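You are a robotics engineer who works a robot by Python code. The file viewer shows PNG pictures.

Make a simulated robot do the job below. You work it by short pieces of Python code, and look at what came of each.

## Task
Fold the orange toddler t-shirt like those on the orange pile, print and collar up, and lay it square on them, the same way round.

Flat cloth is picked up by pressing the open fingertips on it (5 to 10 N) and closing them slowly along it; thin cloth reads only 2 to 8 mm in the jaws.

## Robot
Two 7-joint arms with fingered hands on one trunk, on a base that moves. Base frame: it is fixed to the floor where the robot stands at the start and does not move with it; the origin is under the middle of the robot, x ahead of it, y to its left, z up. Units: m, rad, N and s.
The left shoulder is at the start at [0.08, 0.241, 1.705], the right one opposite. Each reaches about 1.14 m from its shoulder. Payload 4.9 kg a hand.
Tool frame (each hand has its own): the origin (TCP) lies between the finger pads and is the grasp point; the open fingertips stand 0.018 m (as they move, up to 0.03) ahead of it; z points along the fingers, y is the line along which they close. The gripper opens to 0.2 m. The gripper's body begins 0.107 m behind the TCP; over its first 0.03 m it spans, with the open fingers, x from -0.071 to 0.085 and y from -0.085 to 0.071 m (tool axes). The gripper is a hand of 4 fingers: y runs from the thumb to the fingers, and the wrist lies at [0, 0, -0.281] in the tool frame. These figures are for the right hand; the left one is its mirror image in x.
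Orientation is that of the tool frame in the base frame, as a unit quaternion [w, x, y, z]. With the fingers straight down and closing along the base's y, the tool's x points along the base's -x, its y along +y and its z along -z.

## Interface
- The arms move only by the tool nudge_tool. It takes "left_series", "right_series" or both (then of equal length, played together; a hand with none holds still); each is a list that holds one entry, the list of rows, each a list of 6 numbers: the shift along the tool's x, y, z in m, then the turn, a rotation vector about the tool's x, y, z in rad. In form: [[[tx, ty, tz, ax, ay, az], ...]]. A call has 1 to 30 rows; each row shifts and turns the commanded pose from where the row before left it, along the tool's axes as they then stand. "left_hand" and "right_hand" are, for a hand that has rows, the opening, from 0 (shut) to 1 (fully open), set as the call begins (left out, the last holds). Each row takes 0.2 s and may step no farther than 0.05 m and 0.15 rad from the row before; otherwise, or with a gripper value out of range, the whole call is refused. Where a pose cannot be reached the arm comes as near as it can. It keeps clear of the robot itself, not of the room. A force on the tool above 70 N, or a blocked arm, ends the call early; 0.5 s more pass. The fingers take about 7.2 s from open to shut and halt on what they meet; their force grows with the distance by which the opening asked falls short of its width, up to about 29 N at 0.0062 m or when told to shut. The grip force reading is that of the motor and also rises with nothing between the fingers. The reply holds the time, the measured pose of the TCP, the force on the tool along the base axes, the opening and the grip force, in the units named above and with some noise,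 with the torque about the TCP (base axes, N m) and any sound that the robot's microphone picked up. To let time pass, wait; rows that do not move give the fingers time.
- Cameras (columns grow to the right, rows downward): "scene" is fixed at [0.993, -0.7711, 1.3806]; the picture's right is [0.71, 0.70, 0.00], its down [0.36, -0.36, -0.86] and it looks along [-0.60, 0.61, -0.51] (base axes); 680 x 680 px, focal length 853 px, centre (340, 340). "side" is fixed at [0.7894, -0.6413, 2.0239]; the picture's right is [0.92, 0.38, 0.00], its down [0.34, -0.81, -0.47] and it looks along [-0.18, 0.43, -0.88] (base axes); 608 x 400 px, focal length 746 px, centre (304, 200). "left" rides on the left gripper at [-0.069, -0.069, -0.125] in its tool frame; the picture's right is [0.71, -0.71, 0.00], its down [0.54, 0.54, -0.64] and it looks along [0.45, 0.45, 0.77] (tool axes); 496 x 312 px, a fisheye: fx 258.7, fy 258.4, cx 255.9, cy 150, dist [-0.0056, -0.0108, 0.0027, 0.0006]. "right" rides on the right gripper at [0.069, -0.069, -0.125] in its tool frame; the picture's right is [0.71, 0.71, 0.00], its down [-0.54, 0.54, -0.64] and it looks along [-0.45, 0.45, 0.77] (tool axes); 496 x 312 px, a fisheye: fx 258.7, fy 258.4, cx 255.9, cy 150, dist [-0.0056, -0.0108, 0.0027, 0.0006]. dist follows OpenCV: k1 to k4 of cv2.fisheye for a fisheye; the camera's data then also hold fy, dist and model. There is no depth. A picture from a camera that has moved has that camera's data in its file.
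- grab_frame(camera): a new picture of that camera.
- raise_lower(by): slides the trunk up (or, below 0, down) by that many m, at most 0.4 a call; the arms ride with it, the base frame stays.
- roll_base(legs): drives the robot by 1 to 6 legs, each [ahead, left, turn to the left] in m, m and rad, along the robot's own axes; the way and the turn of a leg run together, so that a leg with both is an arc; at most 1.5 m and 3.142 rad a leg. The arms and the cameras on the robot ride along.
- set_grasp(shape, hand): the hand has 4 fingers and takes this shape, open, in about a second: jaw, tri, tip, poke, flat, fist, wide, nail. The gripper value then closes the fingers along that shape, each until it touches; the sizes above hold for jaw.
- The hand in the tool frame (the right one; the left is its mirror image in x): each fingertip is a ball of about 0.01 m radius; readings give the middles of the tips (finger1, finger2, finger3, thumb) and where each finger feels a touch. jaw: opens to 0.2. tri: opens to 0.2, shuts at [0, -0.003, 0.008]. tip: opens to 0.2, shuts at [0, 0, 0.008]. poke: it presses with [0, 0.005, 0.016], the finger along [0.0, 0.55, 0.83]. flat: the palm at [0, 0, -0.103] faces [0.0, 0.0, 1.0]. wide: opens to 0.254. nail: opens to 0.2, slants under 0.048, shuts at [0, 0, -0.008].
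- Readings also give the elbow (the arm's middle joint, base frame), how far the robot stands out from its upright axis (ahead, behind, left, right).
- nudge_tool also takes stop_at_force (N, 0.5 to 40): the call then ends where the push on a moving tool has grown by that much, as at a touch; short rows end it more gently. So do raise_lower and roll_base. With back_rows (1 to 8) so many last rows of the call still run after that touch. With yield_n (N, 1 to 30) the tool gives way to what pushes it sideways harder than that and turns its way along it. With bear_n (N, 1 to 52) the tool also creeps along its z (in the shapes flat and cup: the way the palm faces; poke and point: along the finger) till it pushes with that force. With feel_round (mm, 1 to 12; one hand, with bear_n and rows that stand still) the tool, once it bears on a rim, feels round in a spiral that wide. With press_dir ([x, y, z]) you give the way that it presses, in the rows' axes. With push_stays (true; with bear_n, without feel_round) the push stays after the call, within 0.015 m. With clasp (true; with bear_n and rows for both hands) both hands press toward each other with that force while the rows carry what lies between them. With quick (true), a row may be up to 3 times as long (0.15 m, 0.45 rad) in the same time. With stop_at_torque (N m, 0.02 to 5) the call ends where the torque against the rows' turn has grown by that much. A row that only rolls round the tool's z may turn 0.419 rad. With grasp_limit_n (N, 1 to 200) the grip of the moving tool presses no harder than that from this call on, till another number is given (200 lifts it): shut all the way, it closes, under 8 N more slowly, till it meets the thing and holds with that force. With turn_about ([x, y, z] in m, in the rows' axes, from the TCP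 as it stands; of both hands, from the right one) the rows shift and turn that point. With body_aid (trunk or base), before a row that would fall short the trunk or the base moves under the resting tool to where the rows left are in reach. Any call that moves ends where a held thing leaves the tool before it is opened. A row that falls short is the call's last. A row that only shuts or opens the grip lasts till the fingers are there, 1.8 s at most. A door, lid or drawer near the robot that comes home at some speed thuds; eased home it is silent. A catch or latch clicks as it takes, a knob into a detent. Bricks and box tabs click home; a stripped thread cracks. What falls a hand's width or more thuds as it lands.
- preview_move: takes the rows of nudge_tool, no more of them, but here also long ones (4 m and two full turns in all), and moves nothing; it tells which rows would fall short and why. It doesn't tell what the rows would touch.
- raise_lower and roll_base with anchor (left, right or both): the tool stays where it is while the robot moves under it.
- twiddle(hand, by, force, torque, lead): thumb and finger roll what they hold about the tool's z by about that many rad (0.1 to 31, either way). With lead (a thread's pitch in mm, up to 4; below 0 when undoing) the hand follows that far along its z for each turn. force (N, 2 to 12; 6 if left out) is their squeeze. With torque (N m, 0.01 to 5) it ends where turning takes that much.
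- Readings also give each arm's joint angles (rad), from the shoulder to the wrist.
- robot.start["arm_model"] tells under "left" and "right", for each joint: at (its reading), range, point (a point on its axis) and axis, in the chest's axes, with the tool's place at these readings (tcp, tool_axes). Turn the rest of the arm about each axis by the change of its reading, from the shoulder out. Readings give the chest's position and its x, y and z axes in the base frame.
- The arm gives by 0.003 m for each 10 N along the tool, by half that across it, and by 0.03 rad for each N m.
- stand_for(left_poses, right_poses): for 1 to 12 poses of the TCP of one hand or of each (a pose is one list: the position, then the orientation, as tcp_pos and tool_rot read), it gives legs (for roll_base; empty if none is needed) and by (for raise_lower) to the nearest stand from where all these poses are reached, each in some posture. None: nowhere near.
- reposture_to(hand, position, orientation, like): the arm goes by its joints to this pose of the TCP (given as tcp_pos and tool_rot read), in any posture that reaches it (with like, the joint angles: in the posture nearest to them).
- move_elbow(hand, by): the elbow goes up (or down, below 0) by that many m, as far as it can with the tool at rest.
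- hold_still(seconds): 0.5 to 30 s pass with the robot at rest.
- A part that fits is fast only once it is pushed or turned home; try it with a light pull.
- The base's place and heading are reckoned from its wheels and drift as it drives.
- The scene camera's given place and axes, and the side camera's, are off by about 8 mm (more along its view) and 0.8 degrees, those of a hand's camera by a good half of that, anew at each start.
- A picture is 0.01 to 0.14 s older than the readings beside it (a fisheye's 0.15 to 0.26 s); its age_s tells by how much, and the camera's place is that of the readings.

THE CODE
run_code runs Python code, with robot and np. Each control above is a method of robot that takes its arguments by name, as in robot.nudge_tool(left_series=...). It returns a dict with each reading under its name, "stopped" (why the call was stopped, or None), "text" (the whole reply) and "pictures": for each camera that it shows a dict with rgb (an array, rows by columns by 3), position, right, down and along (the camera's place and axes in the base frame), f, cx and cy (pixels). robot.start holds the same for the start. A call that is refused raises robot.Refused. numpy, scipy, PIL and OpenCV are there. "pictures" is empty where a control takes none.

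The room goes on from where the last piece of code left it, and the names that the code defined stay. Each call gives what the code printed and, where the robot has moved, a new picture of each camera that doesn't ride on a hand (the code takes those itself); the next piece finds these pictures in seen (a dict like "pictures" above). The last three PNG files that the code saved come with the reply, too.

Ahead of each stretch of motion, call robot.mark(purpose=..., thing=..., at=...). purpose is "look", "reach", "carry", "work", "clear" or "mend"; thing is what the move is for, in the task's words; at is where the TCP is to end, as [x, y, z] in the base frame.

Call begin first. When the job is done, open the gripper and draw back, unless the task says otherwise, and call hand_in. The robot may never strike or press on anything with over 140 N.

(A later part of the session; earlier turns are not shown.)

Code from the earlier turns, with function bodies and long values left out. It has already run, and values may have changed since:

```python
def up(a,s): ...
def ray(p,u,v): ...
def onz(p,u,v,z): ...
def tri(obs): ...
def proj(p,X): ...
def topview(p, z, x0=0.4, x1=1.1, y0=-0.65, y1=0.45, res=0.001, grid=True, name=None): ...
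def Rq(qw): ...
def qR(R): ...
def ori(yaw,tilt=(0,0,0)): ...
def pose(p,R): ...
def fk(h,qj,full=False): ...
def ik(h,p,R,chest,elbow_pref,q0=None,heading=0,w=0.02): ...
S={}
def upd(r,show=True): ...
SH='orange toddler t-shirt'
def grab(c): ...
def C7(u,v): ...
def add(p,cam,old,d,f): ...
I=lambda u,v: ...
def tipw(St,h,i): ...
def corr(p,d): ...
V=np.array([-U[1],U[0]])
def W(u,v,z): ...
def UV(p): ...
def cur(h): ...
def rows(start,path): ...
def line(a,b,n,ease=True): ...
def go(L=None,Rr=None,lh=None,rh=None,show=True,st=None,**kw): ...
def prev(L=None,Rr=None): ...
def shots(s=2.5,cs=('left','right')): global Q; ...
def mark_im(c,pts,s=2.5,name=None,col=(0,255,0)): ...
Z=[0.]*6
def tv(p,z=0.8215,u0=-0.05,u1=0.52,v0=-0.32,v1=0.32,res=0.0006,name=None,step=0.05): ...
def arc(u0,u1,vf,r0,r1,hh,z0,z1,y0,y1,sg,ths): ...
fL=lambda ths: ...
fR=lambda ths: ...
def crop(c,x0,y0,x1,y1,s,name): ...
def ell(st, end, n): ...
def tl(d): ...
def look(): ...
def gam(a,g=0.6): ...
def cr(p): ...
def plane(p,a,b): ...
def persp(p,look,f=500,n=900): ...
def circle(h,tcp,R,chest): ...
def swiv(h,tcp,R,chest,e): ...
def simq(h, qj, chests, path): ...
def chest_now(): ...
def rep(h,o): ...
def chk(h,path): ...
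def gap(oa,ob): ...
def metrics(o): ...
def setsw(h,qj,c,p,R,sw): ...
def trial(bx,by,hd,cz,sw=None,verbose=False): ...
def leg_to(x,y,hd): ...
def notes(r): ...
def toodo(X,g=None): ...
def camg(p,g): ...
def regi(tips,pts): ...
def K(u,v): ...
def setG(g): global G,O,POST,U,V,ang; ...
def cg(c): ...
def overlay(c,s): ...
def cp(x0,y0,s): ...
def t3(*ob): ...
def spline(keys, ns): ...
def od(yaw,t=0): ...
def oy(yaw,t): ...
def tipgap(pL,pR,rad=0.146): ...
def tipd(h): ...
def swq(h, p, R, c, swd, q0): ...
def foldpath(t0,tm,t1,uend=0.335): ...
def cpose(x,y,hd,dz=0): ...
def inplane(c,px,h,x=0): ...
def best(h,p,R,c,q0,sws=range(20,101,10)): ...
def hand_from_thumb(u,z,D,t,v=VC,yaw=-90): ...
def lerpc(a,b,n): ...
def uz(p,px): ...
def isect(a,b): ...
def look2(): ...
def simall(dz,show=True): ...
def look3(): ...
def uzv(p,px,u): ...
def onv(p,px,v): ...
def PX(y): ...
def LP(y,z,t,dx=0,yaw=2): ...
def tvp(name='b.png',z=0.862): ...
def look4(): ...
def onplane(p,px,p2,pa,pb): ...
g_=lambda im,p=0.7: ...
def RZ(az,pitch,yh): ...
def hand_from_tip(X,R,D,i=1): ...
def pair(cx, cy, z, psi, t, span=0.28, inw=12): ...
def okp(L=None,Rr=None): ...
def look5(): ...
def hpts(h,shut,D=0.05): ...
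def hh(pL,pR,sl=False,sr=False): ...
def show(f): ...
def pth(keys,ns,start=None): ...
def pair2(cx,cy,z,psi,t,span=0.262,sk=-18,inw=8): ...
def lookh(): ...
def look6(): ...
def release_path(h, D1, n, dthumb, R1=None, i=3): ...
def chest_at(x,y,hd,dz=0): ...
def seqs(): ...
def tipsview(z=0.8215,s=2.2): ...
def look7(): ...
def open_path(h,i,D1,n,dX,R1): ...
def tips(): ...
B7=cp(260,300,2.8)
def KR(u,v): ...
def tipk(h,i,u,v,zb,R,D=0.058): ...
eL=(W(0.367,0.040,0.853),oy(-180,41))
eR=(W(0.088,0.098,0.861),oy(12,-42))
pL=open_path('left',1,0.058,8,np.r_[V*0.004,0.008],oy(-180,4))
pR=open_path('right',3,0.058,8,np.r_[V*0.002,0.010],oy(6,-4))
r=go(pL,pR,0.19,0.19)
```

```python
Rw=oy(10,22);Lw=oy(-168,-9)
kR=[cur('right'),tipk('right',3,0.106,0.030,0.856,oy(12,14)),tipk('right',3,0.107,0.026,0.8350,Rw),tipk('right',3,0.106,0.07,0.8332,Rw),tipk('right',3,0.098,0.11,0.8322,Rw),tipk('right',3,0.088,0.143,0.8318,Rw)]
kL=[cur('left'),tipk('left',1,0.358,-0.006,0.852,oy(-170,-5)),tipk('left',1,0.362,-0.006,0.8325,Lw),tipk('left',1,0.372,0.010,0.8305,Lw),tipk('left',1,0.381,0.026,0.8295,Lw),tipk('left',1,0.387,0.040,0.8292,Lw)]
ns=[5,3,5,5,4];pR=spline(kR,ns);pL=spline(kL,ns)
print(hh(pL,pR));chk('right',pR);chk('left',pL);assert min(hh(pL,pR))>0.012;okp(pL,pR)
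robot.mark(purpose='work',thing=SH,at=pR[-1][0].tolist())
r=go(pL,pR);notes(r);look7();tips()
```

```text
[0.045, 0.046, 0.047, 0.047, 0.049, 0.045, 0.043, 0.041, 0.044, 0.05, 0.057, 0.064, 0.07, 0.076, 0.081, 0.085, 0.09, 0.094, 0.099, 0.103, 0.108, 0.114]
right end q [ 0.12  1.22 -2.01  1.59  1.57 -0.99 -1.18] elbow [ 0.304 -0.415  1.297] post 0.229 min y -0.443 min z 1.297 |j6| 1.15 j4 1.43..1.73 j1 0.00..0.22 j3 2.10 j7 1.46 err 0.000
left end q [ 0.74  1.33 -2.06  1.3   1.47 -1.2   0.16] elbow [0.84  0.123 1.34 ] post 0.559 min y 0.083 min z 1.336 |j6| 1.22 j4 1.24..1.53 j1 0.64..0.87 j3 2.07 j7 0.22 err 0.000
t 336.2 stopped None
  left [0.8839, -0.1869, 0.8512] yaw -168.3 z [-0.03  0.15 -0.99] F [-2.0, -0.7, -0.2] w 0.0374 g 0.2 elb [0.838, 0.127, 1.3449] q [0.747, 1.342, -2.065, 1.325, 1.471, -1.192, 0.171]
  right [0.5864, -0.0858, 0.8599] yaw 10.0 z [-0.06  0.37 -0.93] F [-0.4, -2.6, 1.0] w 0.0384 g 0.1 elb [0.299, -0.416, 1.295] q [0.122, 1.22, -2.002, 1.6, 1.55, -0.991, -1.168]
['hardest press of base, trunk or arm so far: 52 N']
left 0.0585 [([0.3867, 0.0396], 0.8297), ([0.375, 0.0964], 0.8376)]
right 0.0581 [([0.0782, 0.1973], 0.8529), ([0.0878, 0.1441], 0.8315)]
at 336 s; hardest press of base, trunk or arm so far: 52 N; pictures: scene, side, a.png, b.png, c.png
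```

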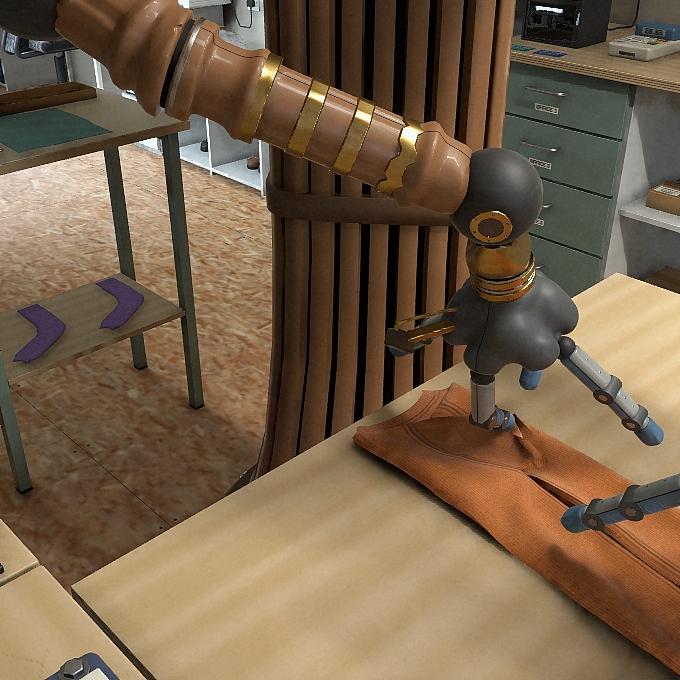

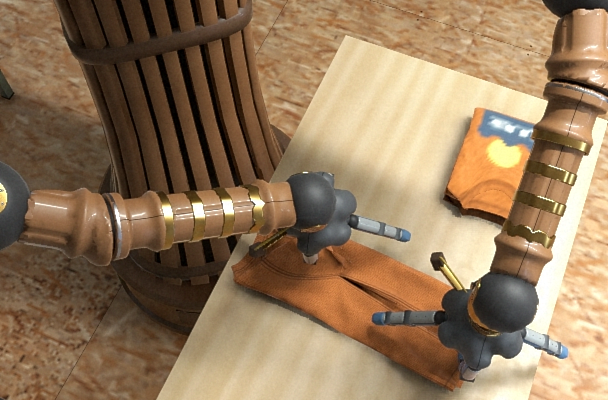

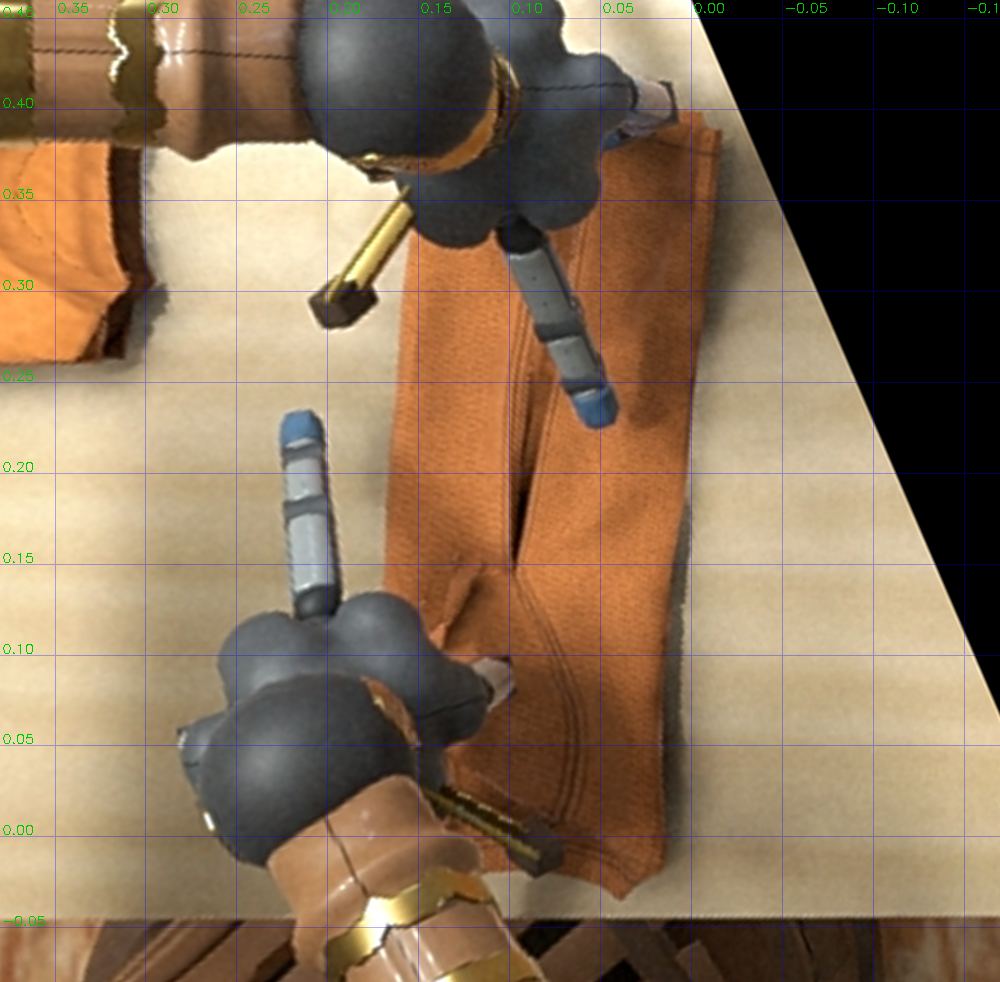

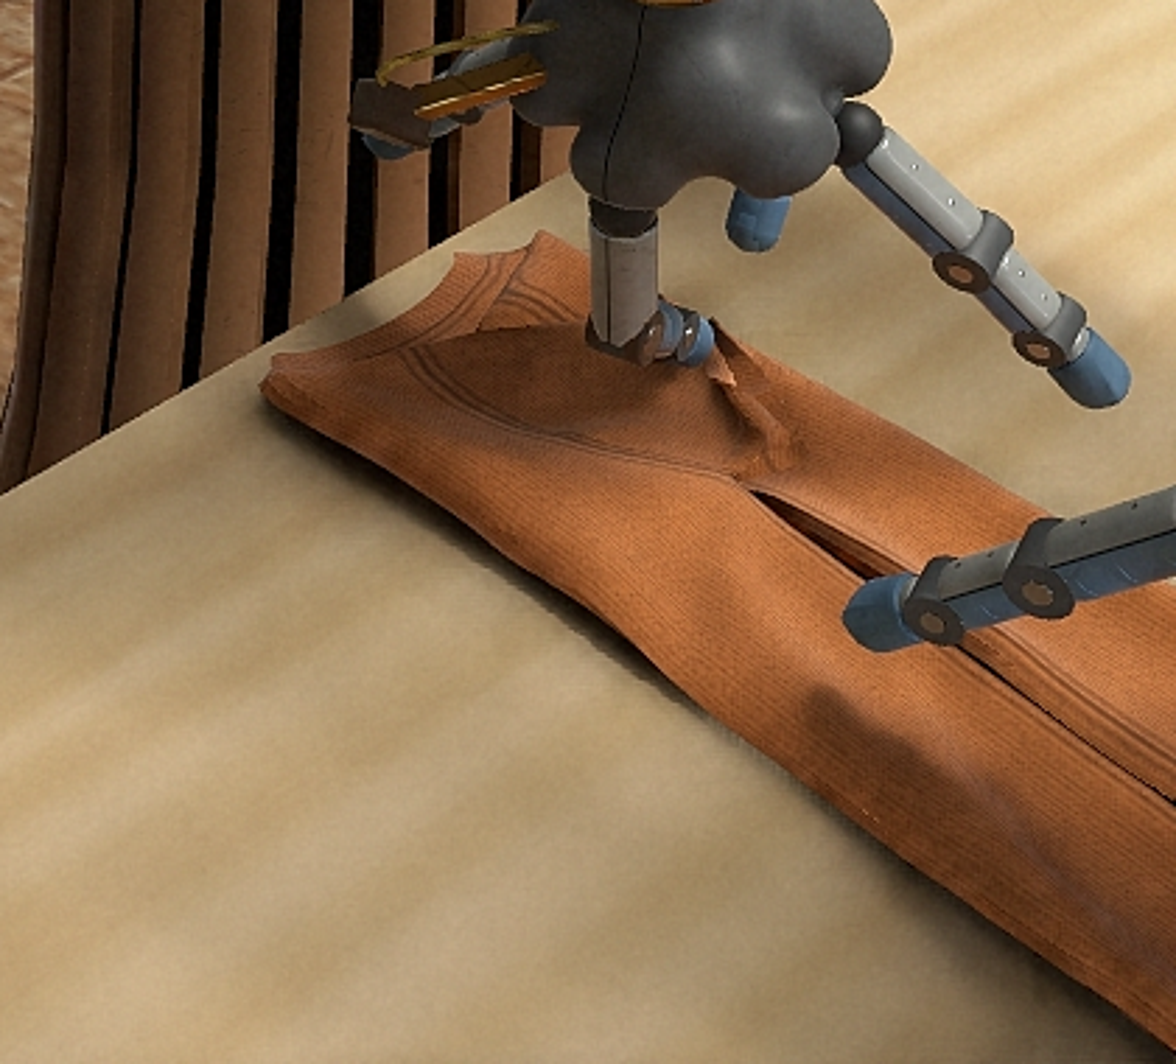

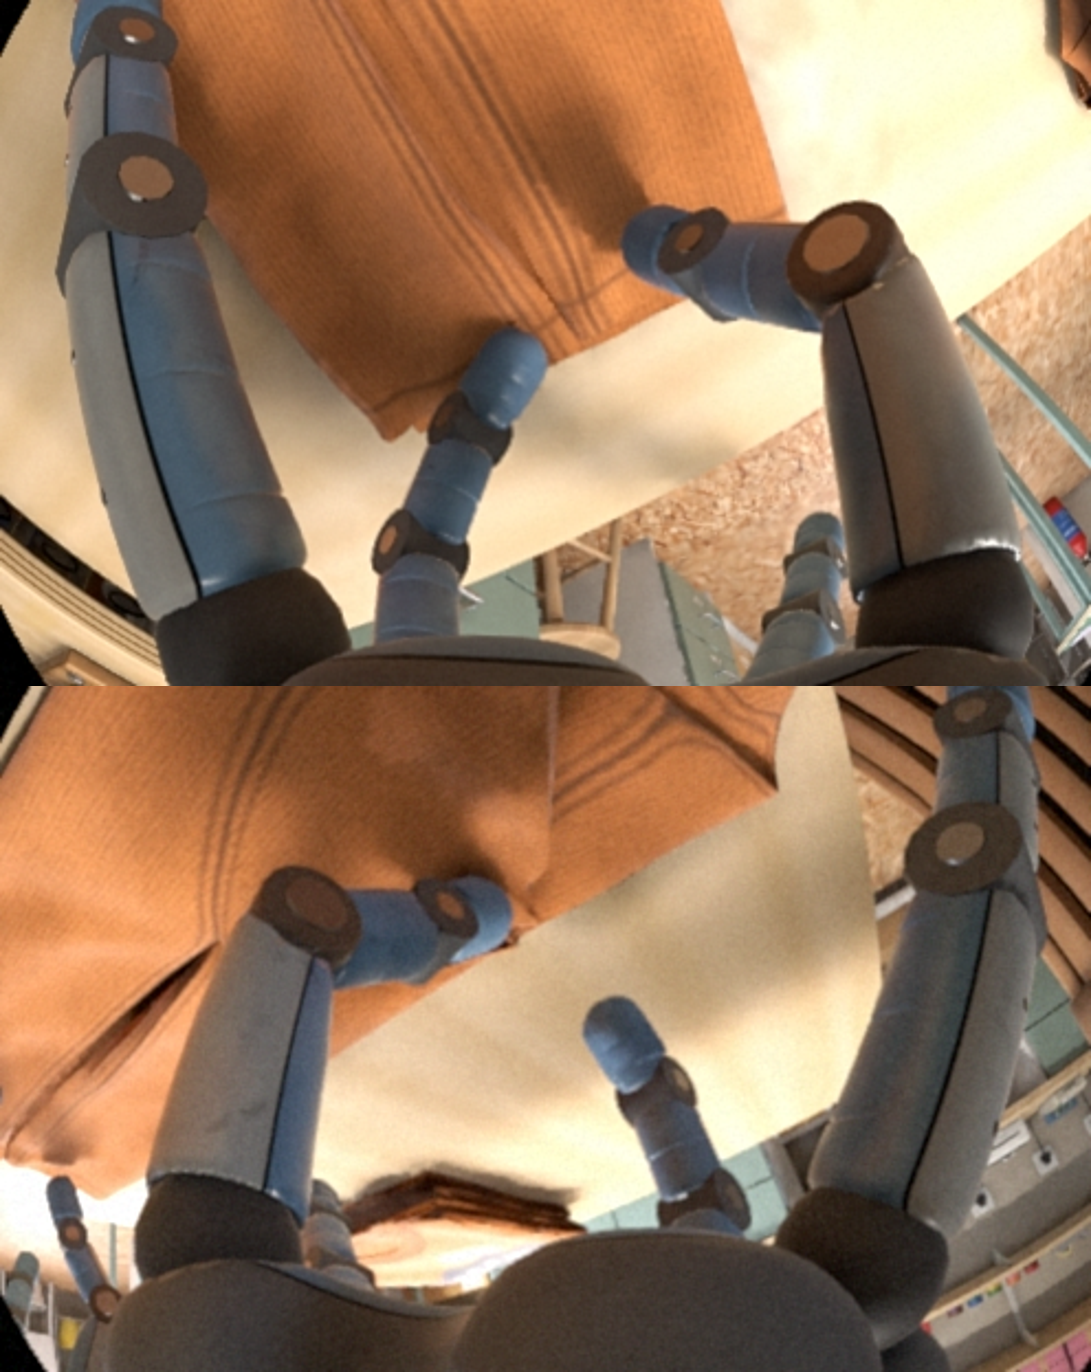

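```python
kR=[cur('right'),tipk('right',3,0.088,0.131,0.8320,Rw),tipk('right',3,0.086,0.124,0.862,oy(8,20)),(W(0.02,0.02,0.96),oy(-8,14)),(W(-0.14,-0.17,0.99),oy(-30,14))]
kL=[cur('left'),(cur('left')[0]+[0,0,0.002],cur('left')[1]),(W(0.382,0.068,0.885),oy(-160,-5)),(W(0.372,0.066,0.905),oy(-120,0)),(W(0.366,0.066,0.885),oy(-94,0))]
ns=[3,3,8,9];pR=spline(kR,ns);pL=spline(kL,ns)
print(hh(pL,pR));a=chk('left',pL);b=chk('right',pR);print(gap(a,b))
# half-fold dry run
hf=spline([pL[-1],(W(0.35,0.066,0.84),oy(-94,0)),(W(0.30,0.07,0.95),oy(-94,5)),(W(0.19,0.075,0.985),oy(-94,18)),(W(0.08,0.08,0.95),oy(-94,30)),(W(0.03,0.083,0.865),oy(-94,40))],[3,6,6,6,6])
o=simq('left',a[-1][0],chest_now(),hf);rep('left',o);print(gap(o,[b[-1]]*len(o)),min(hh(hf,[pR[-1]]*len(hf))))
```

```text
[0.112, 0.11, 0.108, 0.108, 0.106, 0.103, 0.098, 0.092, 0.087, 0.083, 0.081, 0.083, 0.09, 0.102, 0.119, 0.14, 0.164, 0.191, 0.221, 0.254, 0.288, 0.324, 0.362]
left end q [ 0.89  1.33 -2.    1.53  1.32 -1.15  1.56] elbow [0.851 0.187 1.343] post 0.609 min y 0.124 min z 1.341 |j6| 1.20 j4 1.30..1.55 j1 0.74..0.89 j3 2.06 j7 1.56 err 0.000
right end q [ 0.98  1.57 -2.07  2.03  1.55 -0.97 -0.93] elbow [-0.041 -0.525  1.447] post 0.179 min y -0.533 min z 1.295 |j6| 1.03 j4 1.58..2.04 j1 0.13..0.98 j3 2.07 j7 1.21 err 0.000
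0.284
left end q [ 0.22  1.13 -2.25  1.97  0.66 -1.88  2.86] elbow [ 0.713 -0.044  1.252] post 0.464 min y -0.044 min z 1.252 |j6| 1.88 j4 1.49..2.20 j1 0.22..0.90 j3 2.25 j7 2.86 err 0.000
0.267 0.128
at 336 s; hardest press of base, trunk or arm so far: 52 N; pictures: none, as the robot has not moved
```

```python
kL=[cur('left'),(cur('left')[0]+[0,0,0.002],cur('left')[1]),(W(0.382,0.068,0.885),oy(-172,-5)),(W(0.374,0.066,0.905),oy(-220,0)),(W(0.368,0.066,0.885),oy(-274,0))]
pL=spline(kL,ns)
print(hh(pL,pR));a=chk('left',pL);print(gap(a,b))
hf=spline([pL[-1],(W(0.35,0.066,0.84),oy(-274,0)),(W(0.30,0.07,0.95),oy(-274,-5)),(W(0.19,0.075,0.985),oy(-274,-18)),(W(0.08,0.08,0.95),oy(-274,-30)),(W(0.03,0.083,0.865),oy(-274,-40))],[3,6,6,6,6])
o=simq('left',a[-1][0],chest_now(),hf);rep('left',o)
assert min(hh(pL,pR))>0.02;okp(pL,pR)
robot.mark(purpose='reach',thing=SH,at=W(0.368,0.066,0.84).tolist())
r=go(pL,pR);notes(r);look7();tips()
```

```text
[0.112, 0.11, 0.108, 0.101, 0.094, 0.088, 0.065, 0.037, 0.013, 0.017, 0.049, 0.086, 0.125, 0.143, 0.156, 0.176, 0.201, 0.231, 0.265, 0.298, 0.333, 0.369, 0.395]
left end q [ 0.83  1.44 -2.13  1.53  1.45 -1.02 -1.56] elbow [0.859 0.163 1.387] post 0.609 min y 0.124 min z 1.341 |j6| 1.20 j4 1.30..1.55 j1 0.74..0.85 j3 2.13 j7 1.56 err 0.000
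0.284
left end q [ 0.11  1.25 -2.32  1.97  0.79 -1.77 -0.16] elbow [ 0.699 -0.088  1.298] post 0.464 min y -0.088 min z 1.298 |j6| 1.77 j4 1.49..2.20 j1 0.11..0.83 j3 2.32 j7 1.55 err 0.000
Traceback (most recent call last):
  File "code158", line 6, in <module>
    assert min(hh(pL,pR))>0.02;okp(pL,pR)
           ^^^^^^^^^^^^^^^^^^^
AssertionError
at 336 s; hardest press of base, trunk or arm so far: 52 N; pictures: none, as the robot has not moved
```

```python
kL=[cur('left'),(cur('left')[0]+[0,0,0.002],cur('left')[1]),(W(0.386,0.066,0.88),oy(-167,-5)),(W(0.385,0.066,0.895),oy(-172,-2)),(W(0.368,0.066,0.885),oy(-274,0))]
pL=spline(kL,[3,3,4,14]);pR2=pR+[pR[-1]]
print(hh(pL,pR2));assert min(hh(pL,pR2))>0.025;okp(pL,pR2)
robot.mark(purpose='reach',thing=SH,at=W(0.368,0.066,0.84).tolist())
r=go(pL,pR2);notes(r);look7();tips()
```

```text
[0.112, 0.11, 0.108, 0.106, 0.105, 0.104, 0.093, 0.076, 0.058, 0.042, 0.033, 0.055, 0.092, 0.132, 0.164, 0.186, 0.211, 0.238, 0.268, 0.301, 0.335, 0.37, 0.407, 0.395]
t 341.5 stopped None
  left [0.8706, -0.1881, 0.8845] yaw 85.7 z [ 0.  0. -1.] F [-1.7, 0.0, -1.9] w 0.0374 g 0.1 elb [0.854, 0.166, 1.39] q [0.836, 1.449, -2.126, 1.541, 1.44, -1.018, -1.559]
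  right [0.3605, -0.4236, 0.9887] yaw -30.4 z [ 0.12  0.21 -0.97] F [-1.0, 0.6, -1.1] w 0.0384 g 0.0 elb [-0.0451, -0.528, 1.45] q [0.972, 1.58, -2.07, 2.04, 1.552, -0.963, -0.911]
['hardest press of base, trunk or arm so far: 52 N']
left 0.0585 [([0.3392, 0.0682], 0.8674), ([0.3976, 0.0638], 0.8663)]
right 0.0581 [([-0.1263, -0.1443], 0.9776), ([-0.1545, -0.1931], 0.9636)]
at 341 s; hardest press of base, trunk or arm so far: 52 N; pictures: scene, side, a.png, b.png, c.png
```

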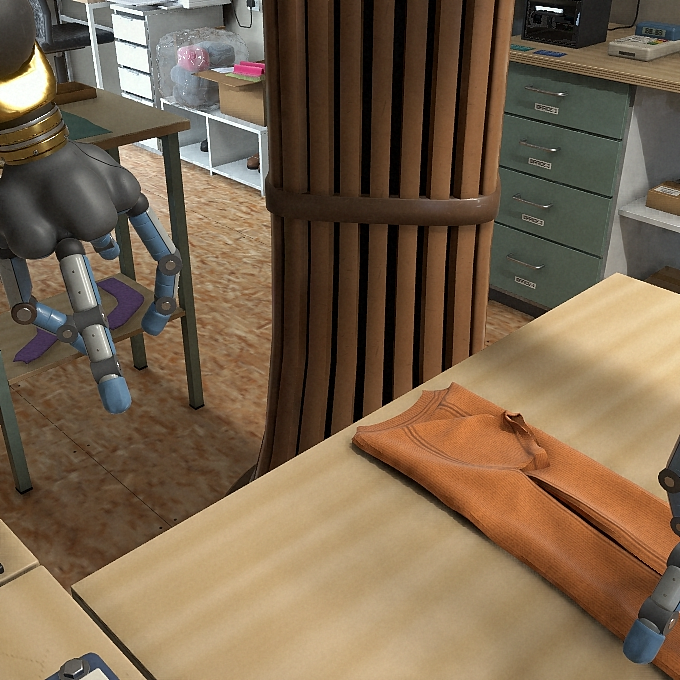

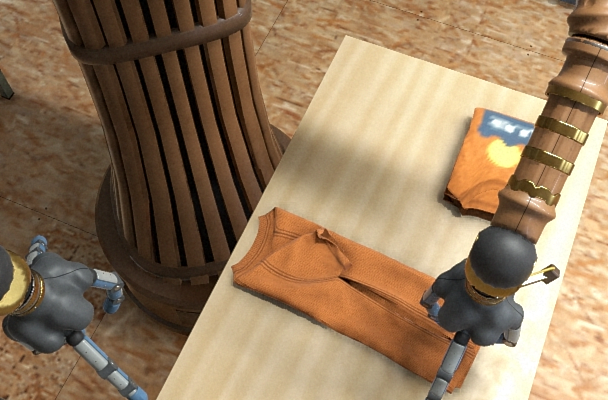

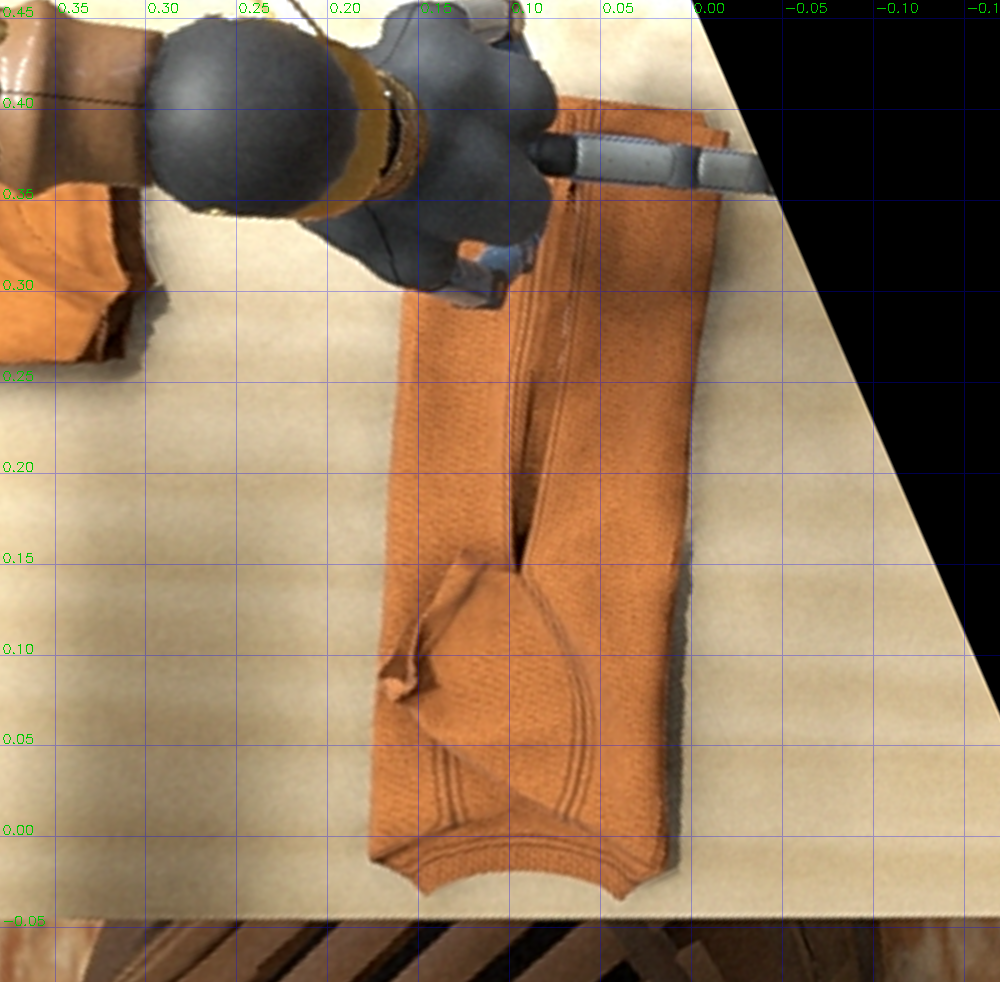

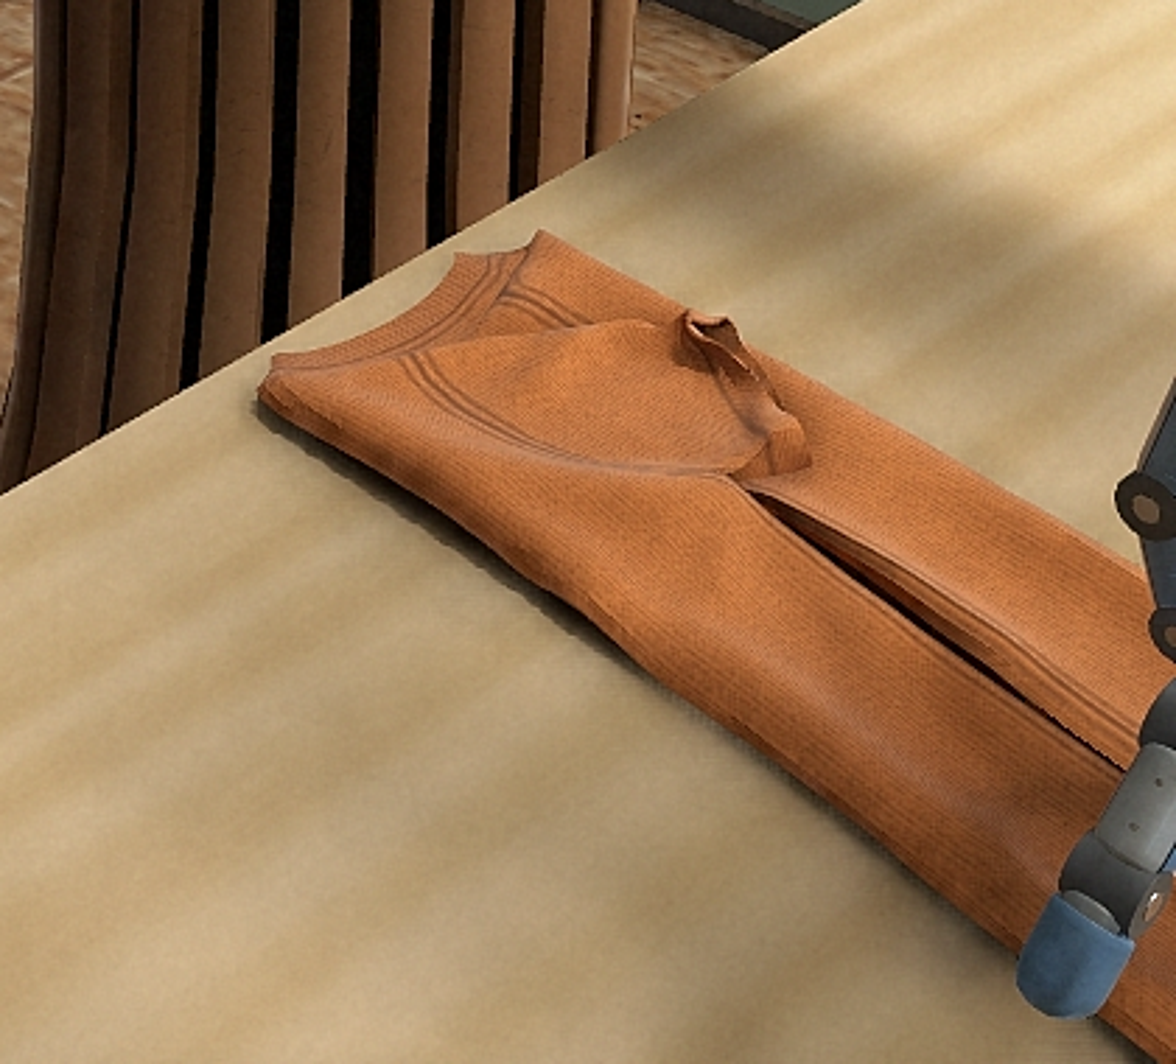

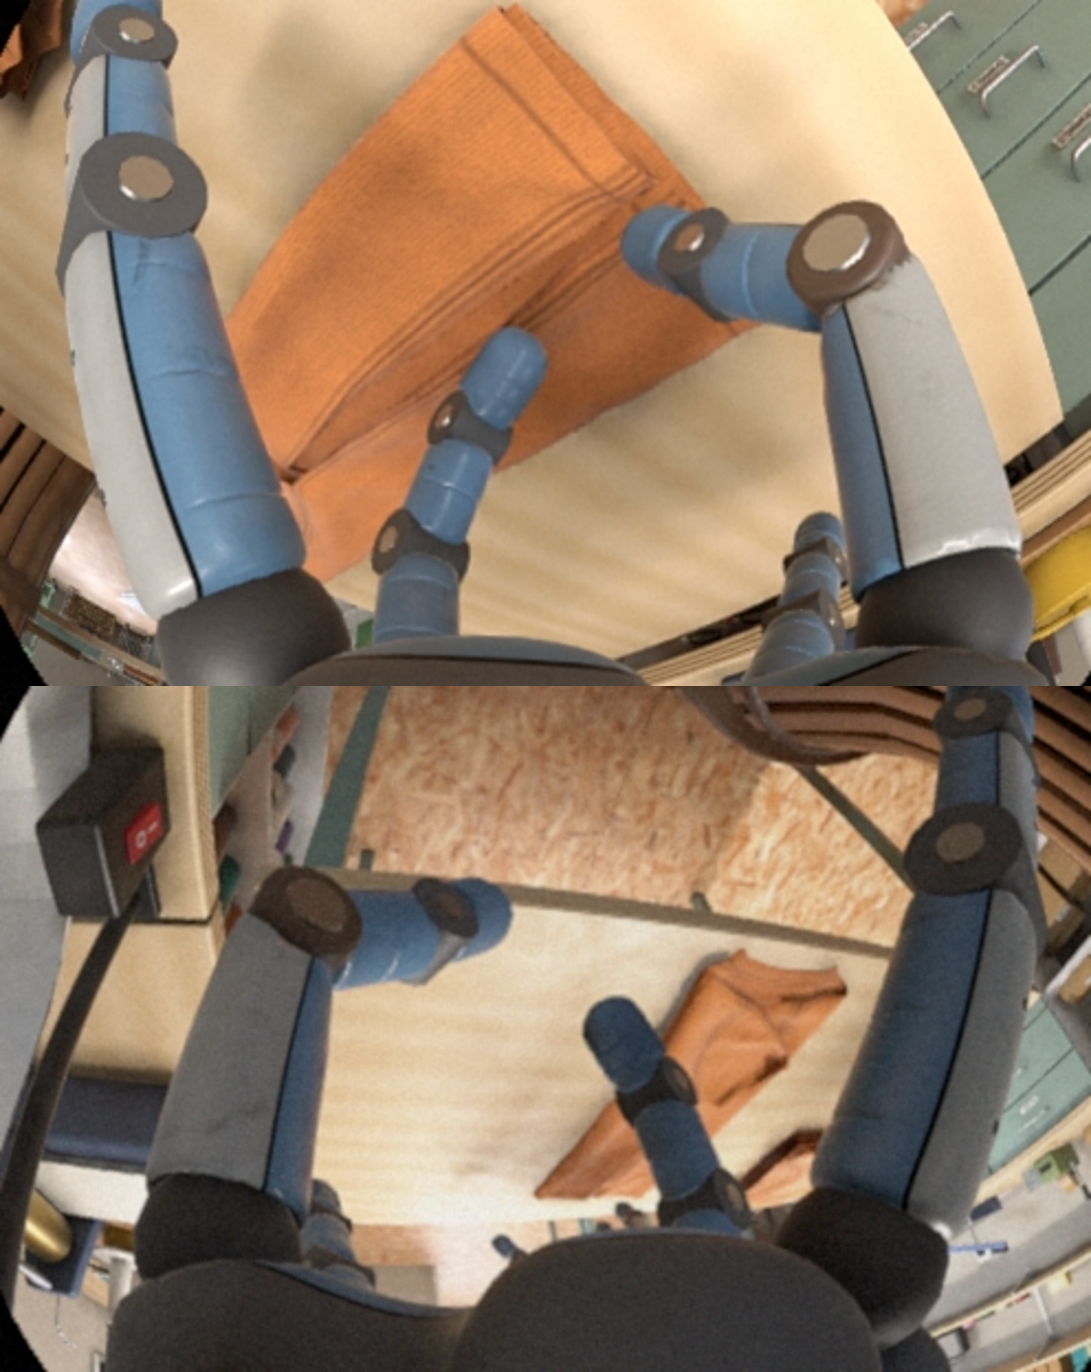

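```python
im=tv(Q['left'],z=0.829,u0=0.22,u1=0.44,v0=-0.05,v1=0.19,res=0.00022,name='a.png',step=0.02);tipsview(0.829)
```

```text
at 341 s; hardest press of base, trunk or arm so far: 52 N; pictures: a.png, c.png
```

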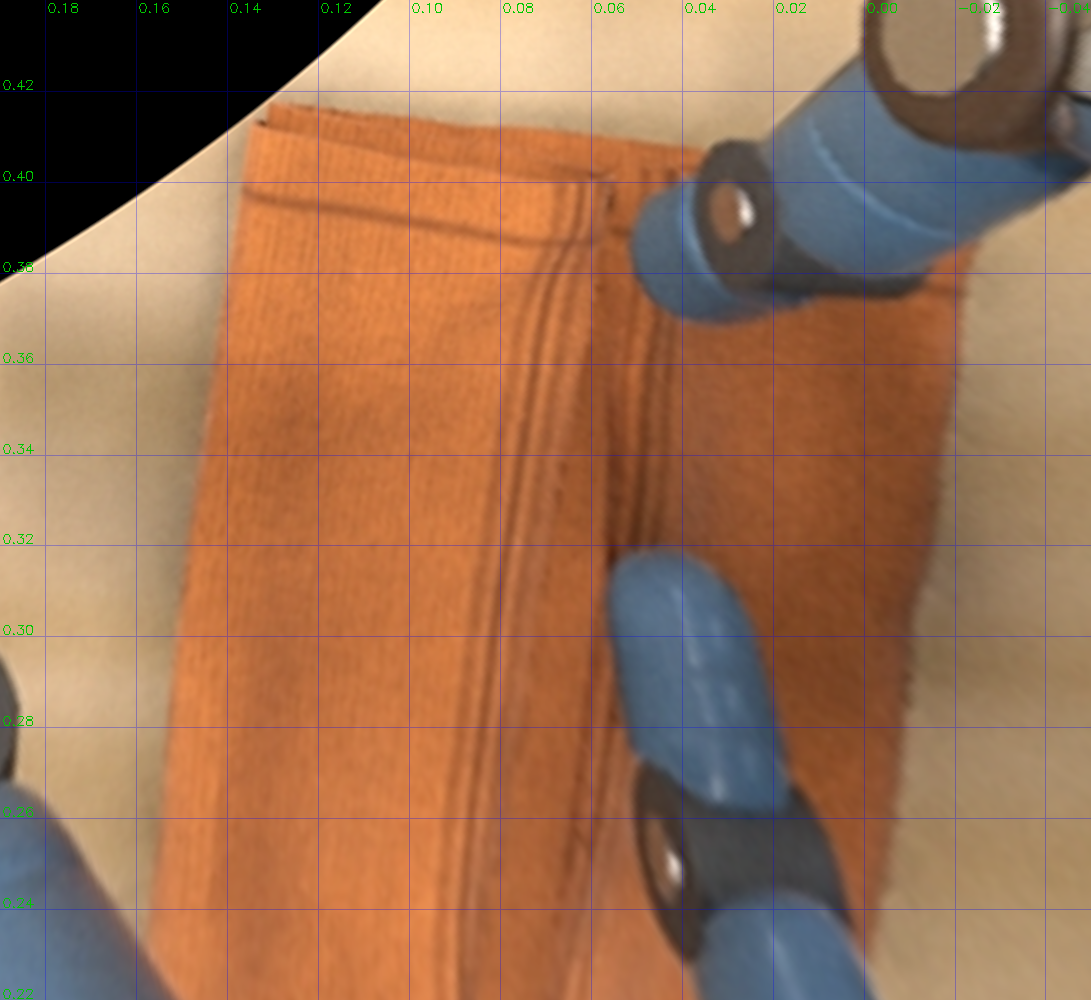

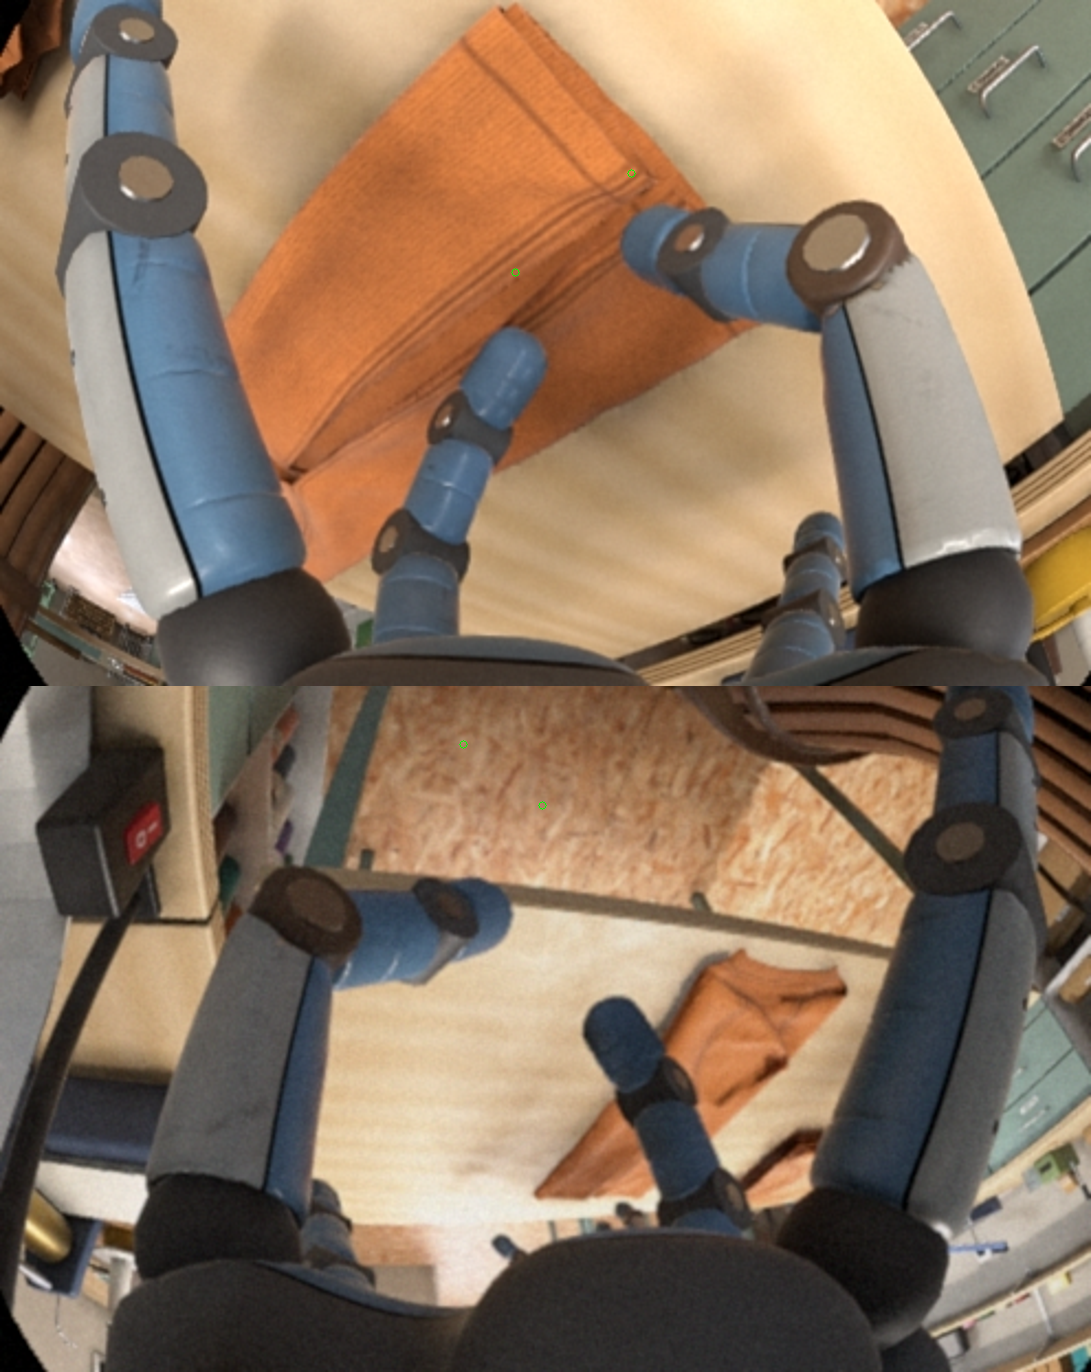

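```python
Rp=oy(-288,0)
a=(W(0.3685,0.0585,0.852),Rp)
pL=line(cur('left'),a,5)
r=go(pL,show=False)
r=upd(robot.nudge_tool(left_series=[[Z]*9],bear_n=8));tips()
robot.mark(purpose='work',thing=SH,at=W(0.351,0.064,0.845).tolist())
r=upd(robot.nudge_tool(left_series=[[[0,0.0025,0,0,0,0]]*7+[Z]*3],left_hand=0,bear_n=8));notes(r)
print(tipd('left'),UV(S['left_tcp_pos']));look7()
```

```text
t 345.0 stopped None
  left [0.8709, -0.1957, 0.8412] yaw 72.1 z [ 0.01 -0.01 -1.  ] F [-1.2, 1.4, 8.0] w 0.0384 g 0.1 elb [0.847, 0.149, 1.363] q [0.794, 1.391, -2.162, 1.454, 1.417, -0.962, -1.808]
  right [0.3597, -0.4234, 0.9887] yaw -30.4 z [ 0.12  0.21 -0.97] F [-0.9, 0.5, -0.9] w 0.0384 g 0.1 elb [-0.045, -0.528, 1.449] q [0.972, 1.58, -2.07, 2.04, 1.552, -0.963, -0.911]
left 0.0558 [([0.341, 0.0673], 0.8238), ([0.3941, 0.0502], 0.8225)]
right 0.0581 [([-0.1271, -0.1441], 0.9776), ([-0.1553, -0.1929], 0.9636)]
t 347.5 stopped None
  left [0.8532, -0.1908, 0.8416] yaw 72.0 z [ 0.01 -0.   -1.  ] F [-1.7, 1.9, 7.3] w 0.0013 g 29.2 elb [0.847, 0.153, 1.364] q [0.805, 1.395, -2.169, 1.506, 1.389, -0.963, -1.761]
  right [0.3598, -0.4234, 0.9887] yaw -30.4 z [ 0.12  0.21 -0.97] F [-1.4, 0.1, -1.0] w 0.0384 g 0.1 elb [-0.045, -0.528, 1.45] q [0.972, 1.58, -2.07, 2.04, 1.552, -0.965, -0.911]
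['hardest press of base, trunk or arm so far: 52 N']
0.02 [0.3508 0.0629]
at 348 s; hardest press of base, trunk or arm so far: 52 N; pictures: scene, side, a.png, b.png, c.png
```

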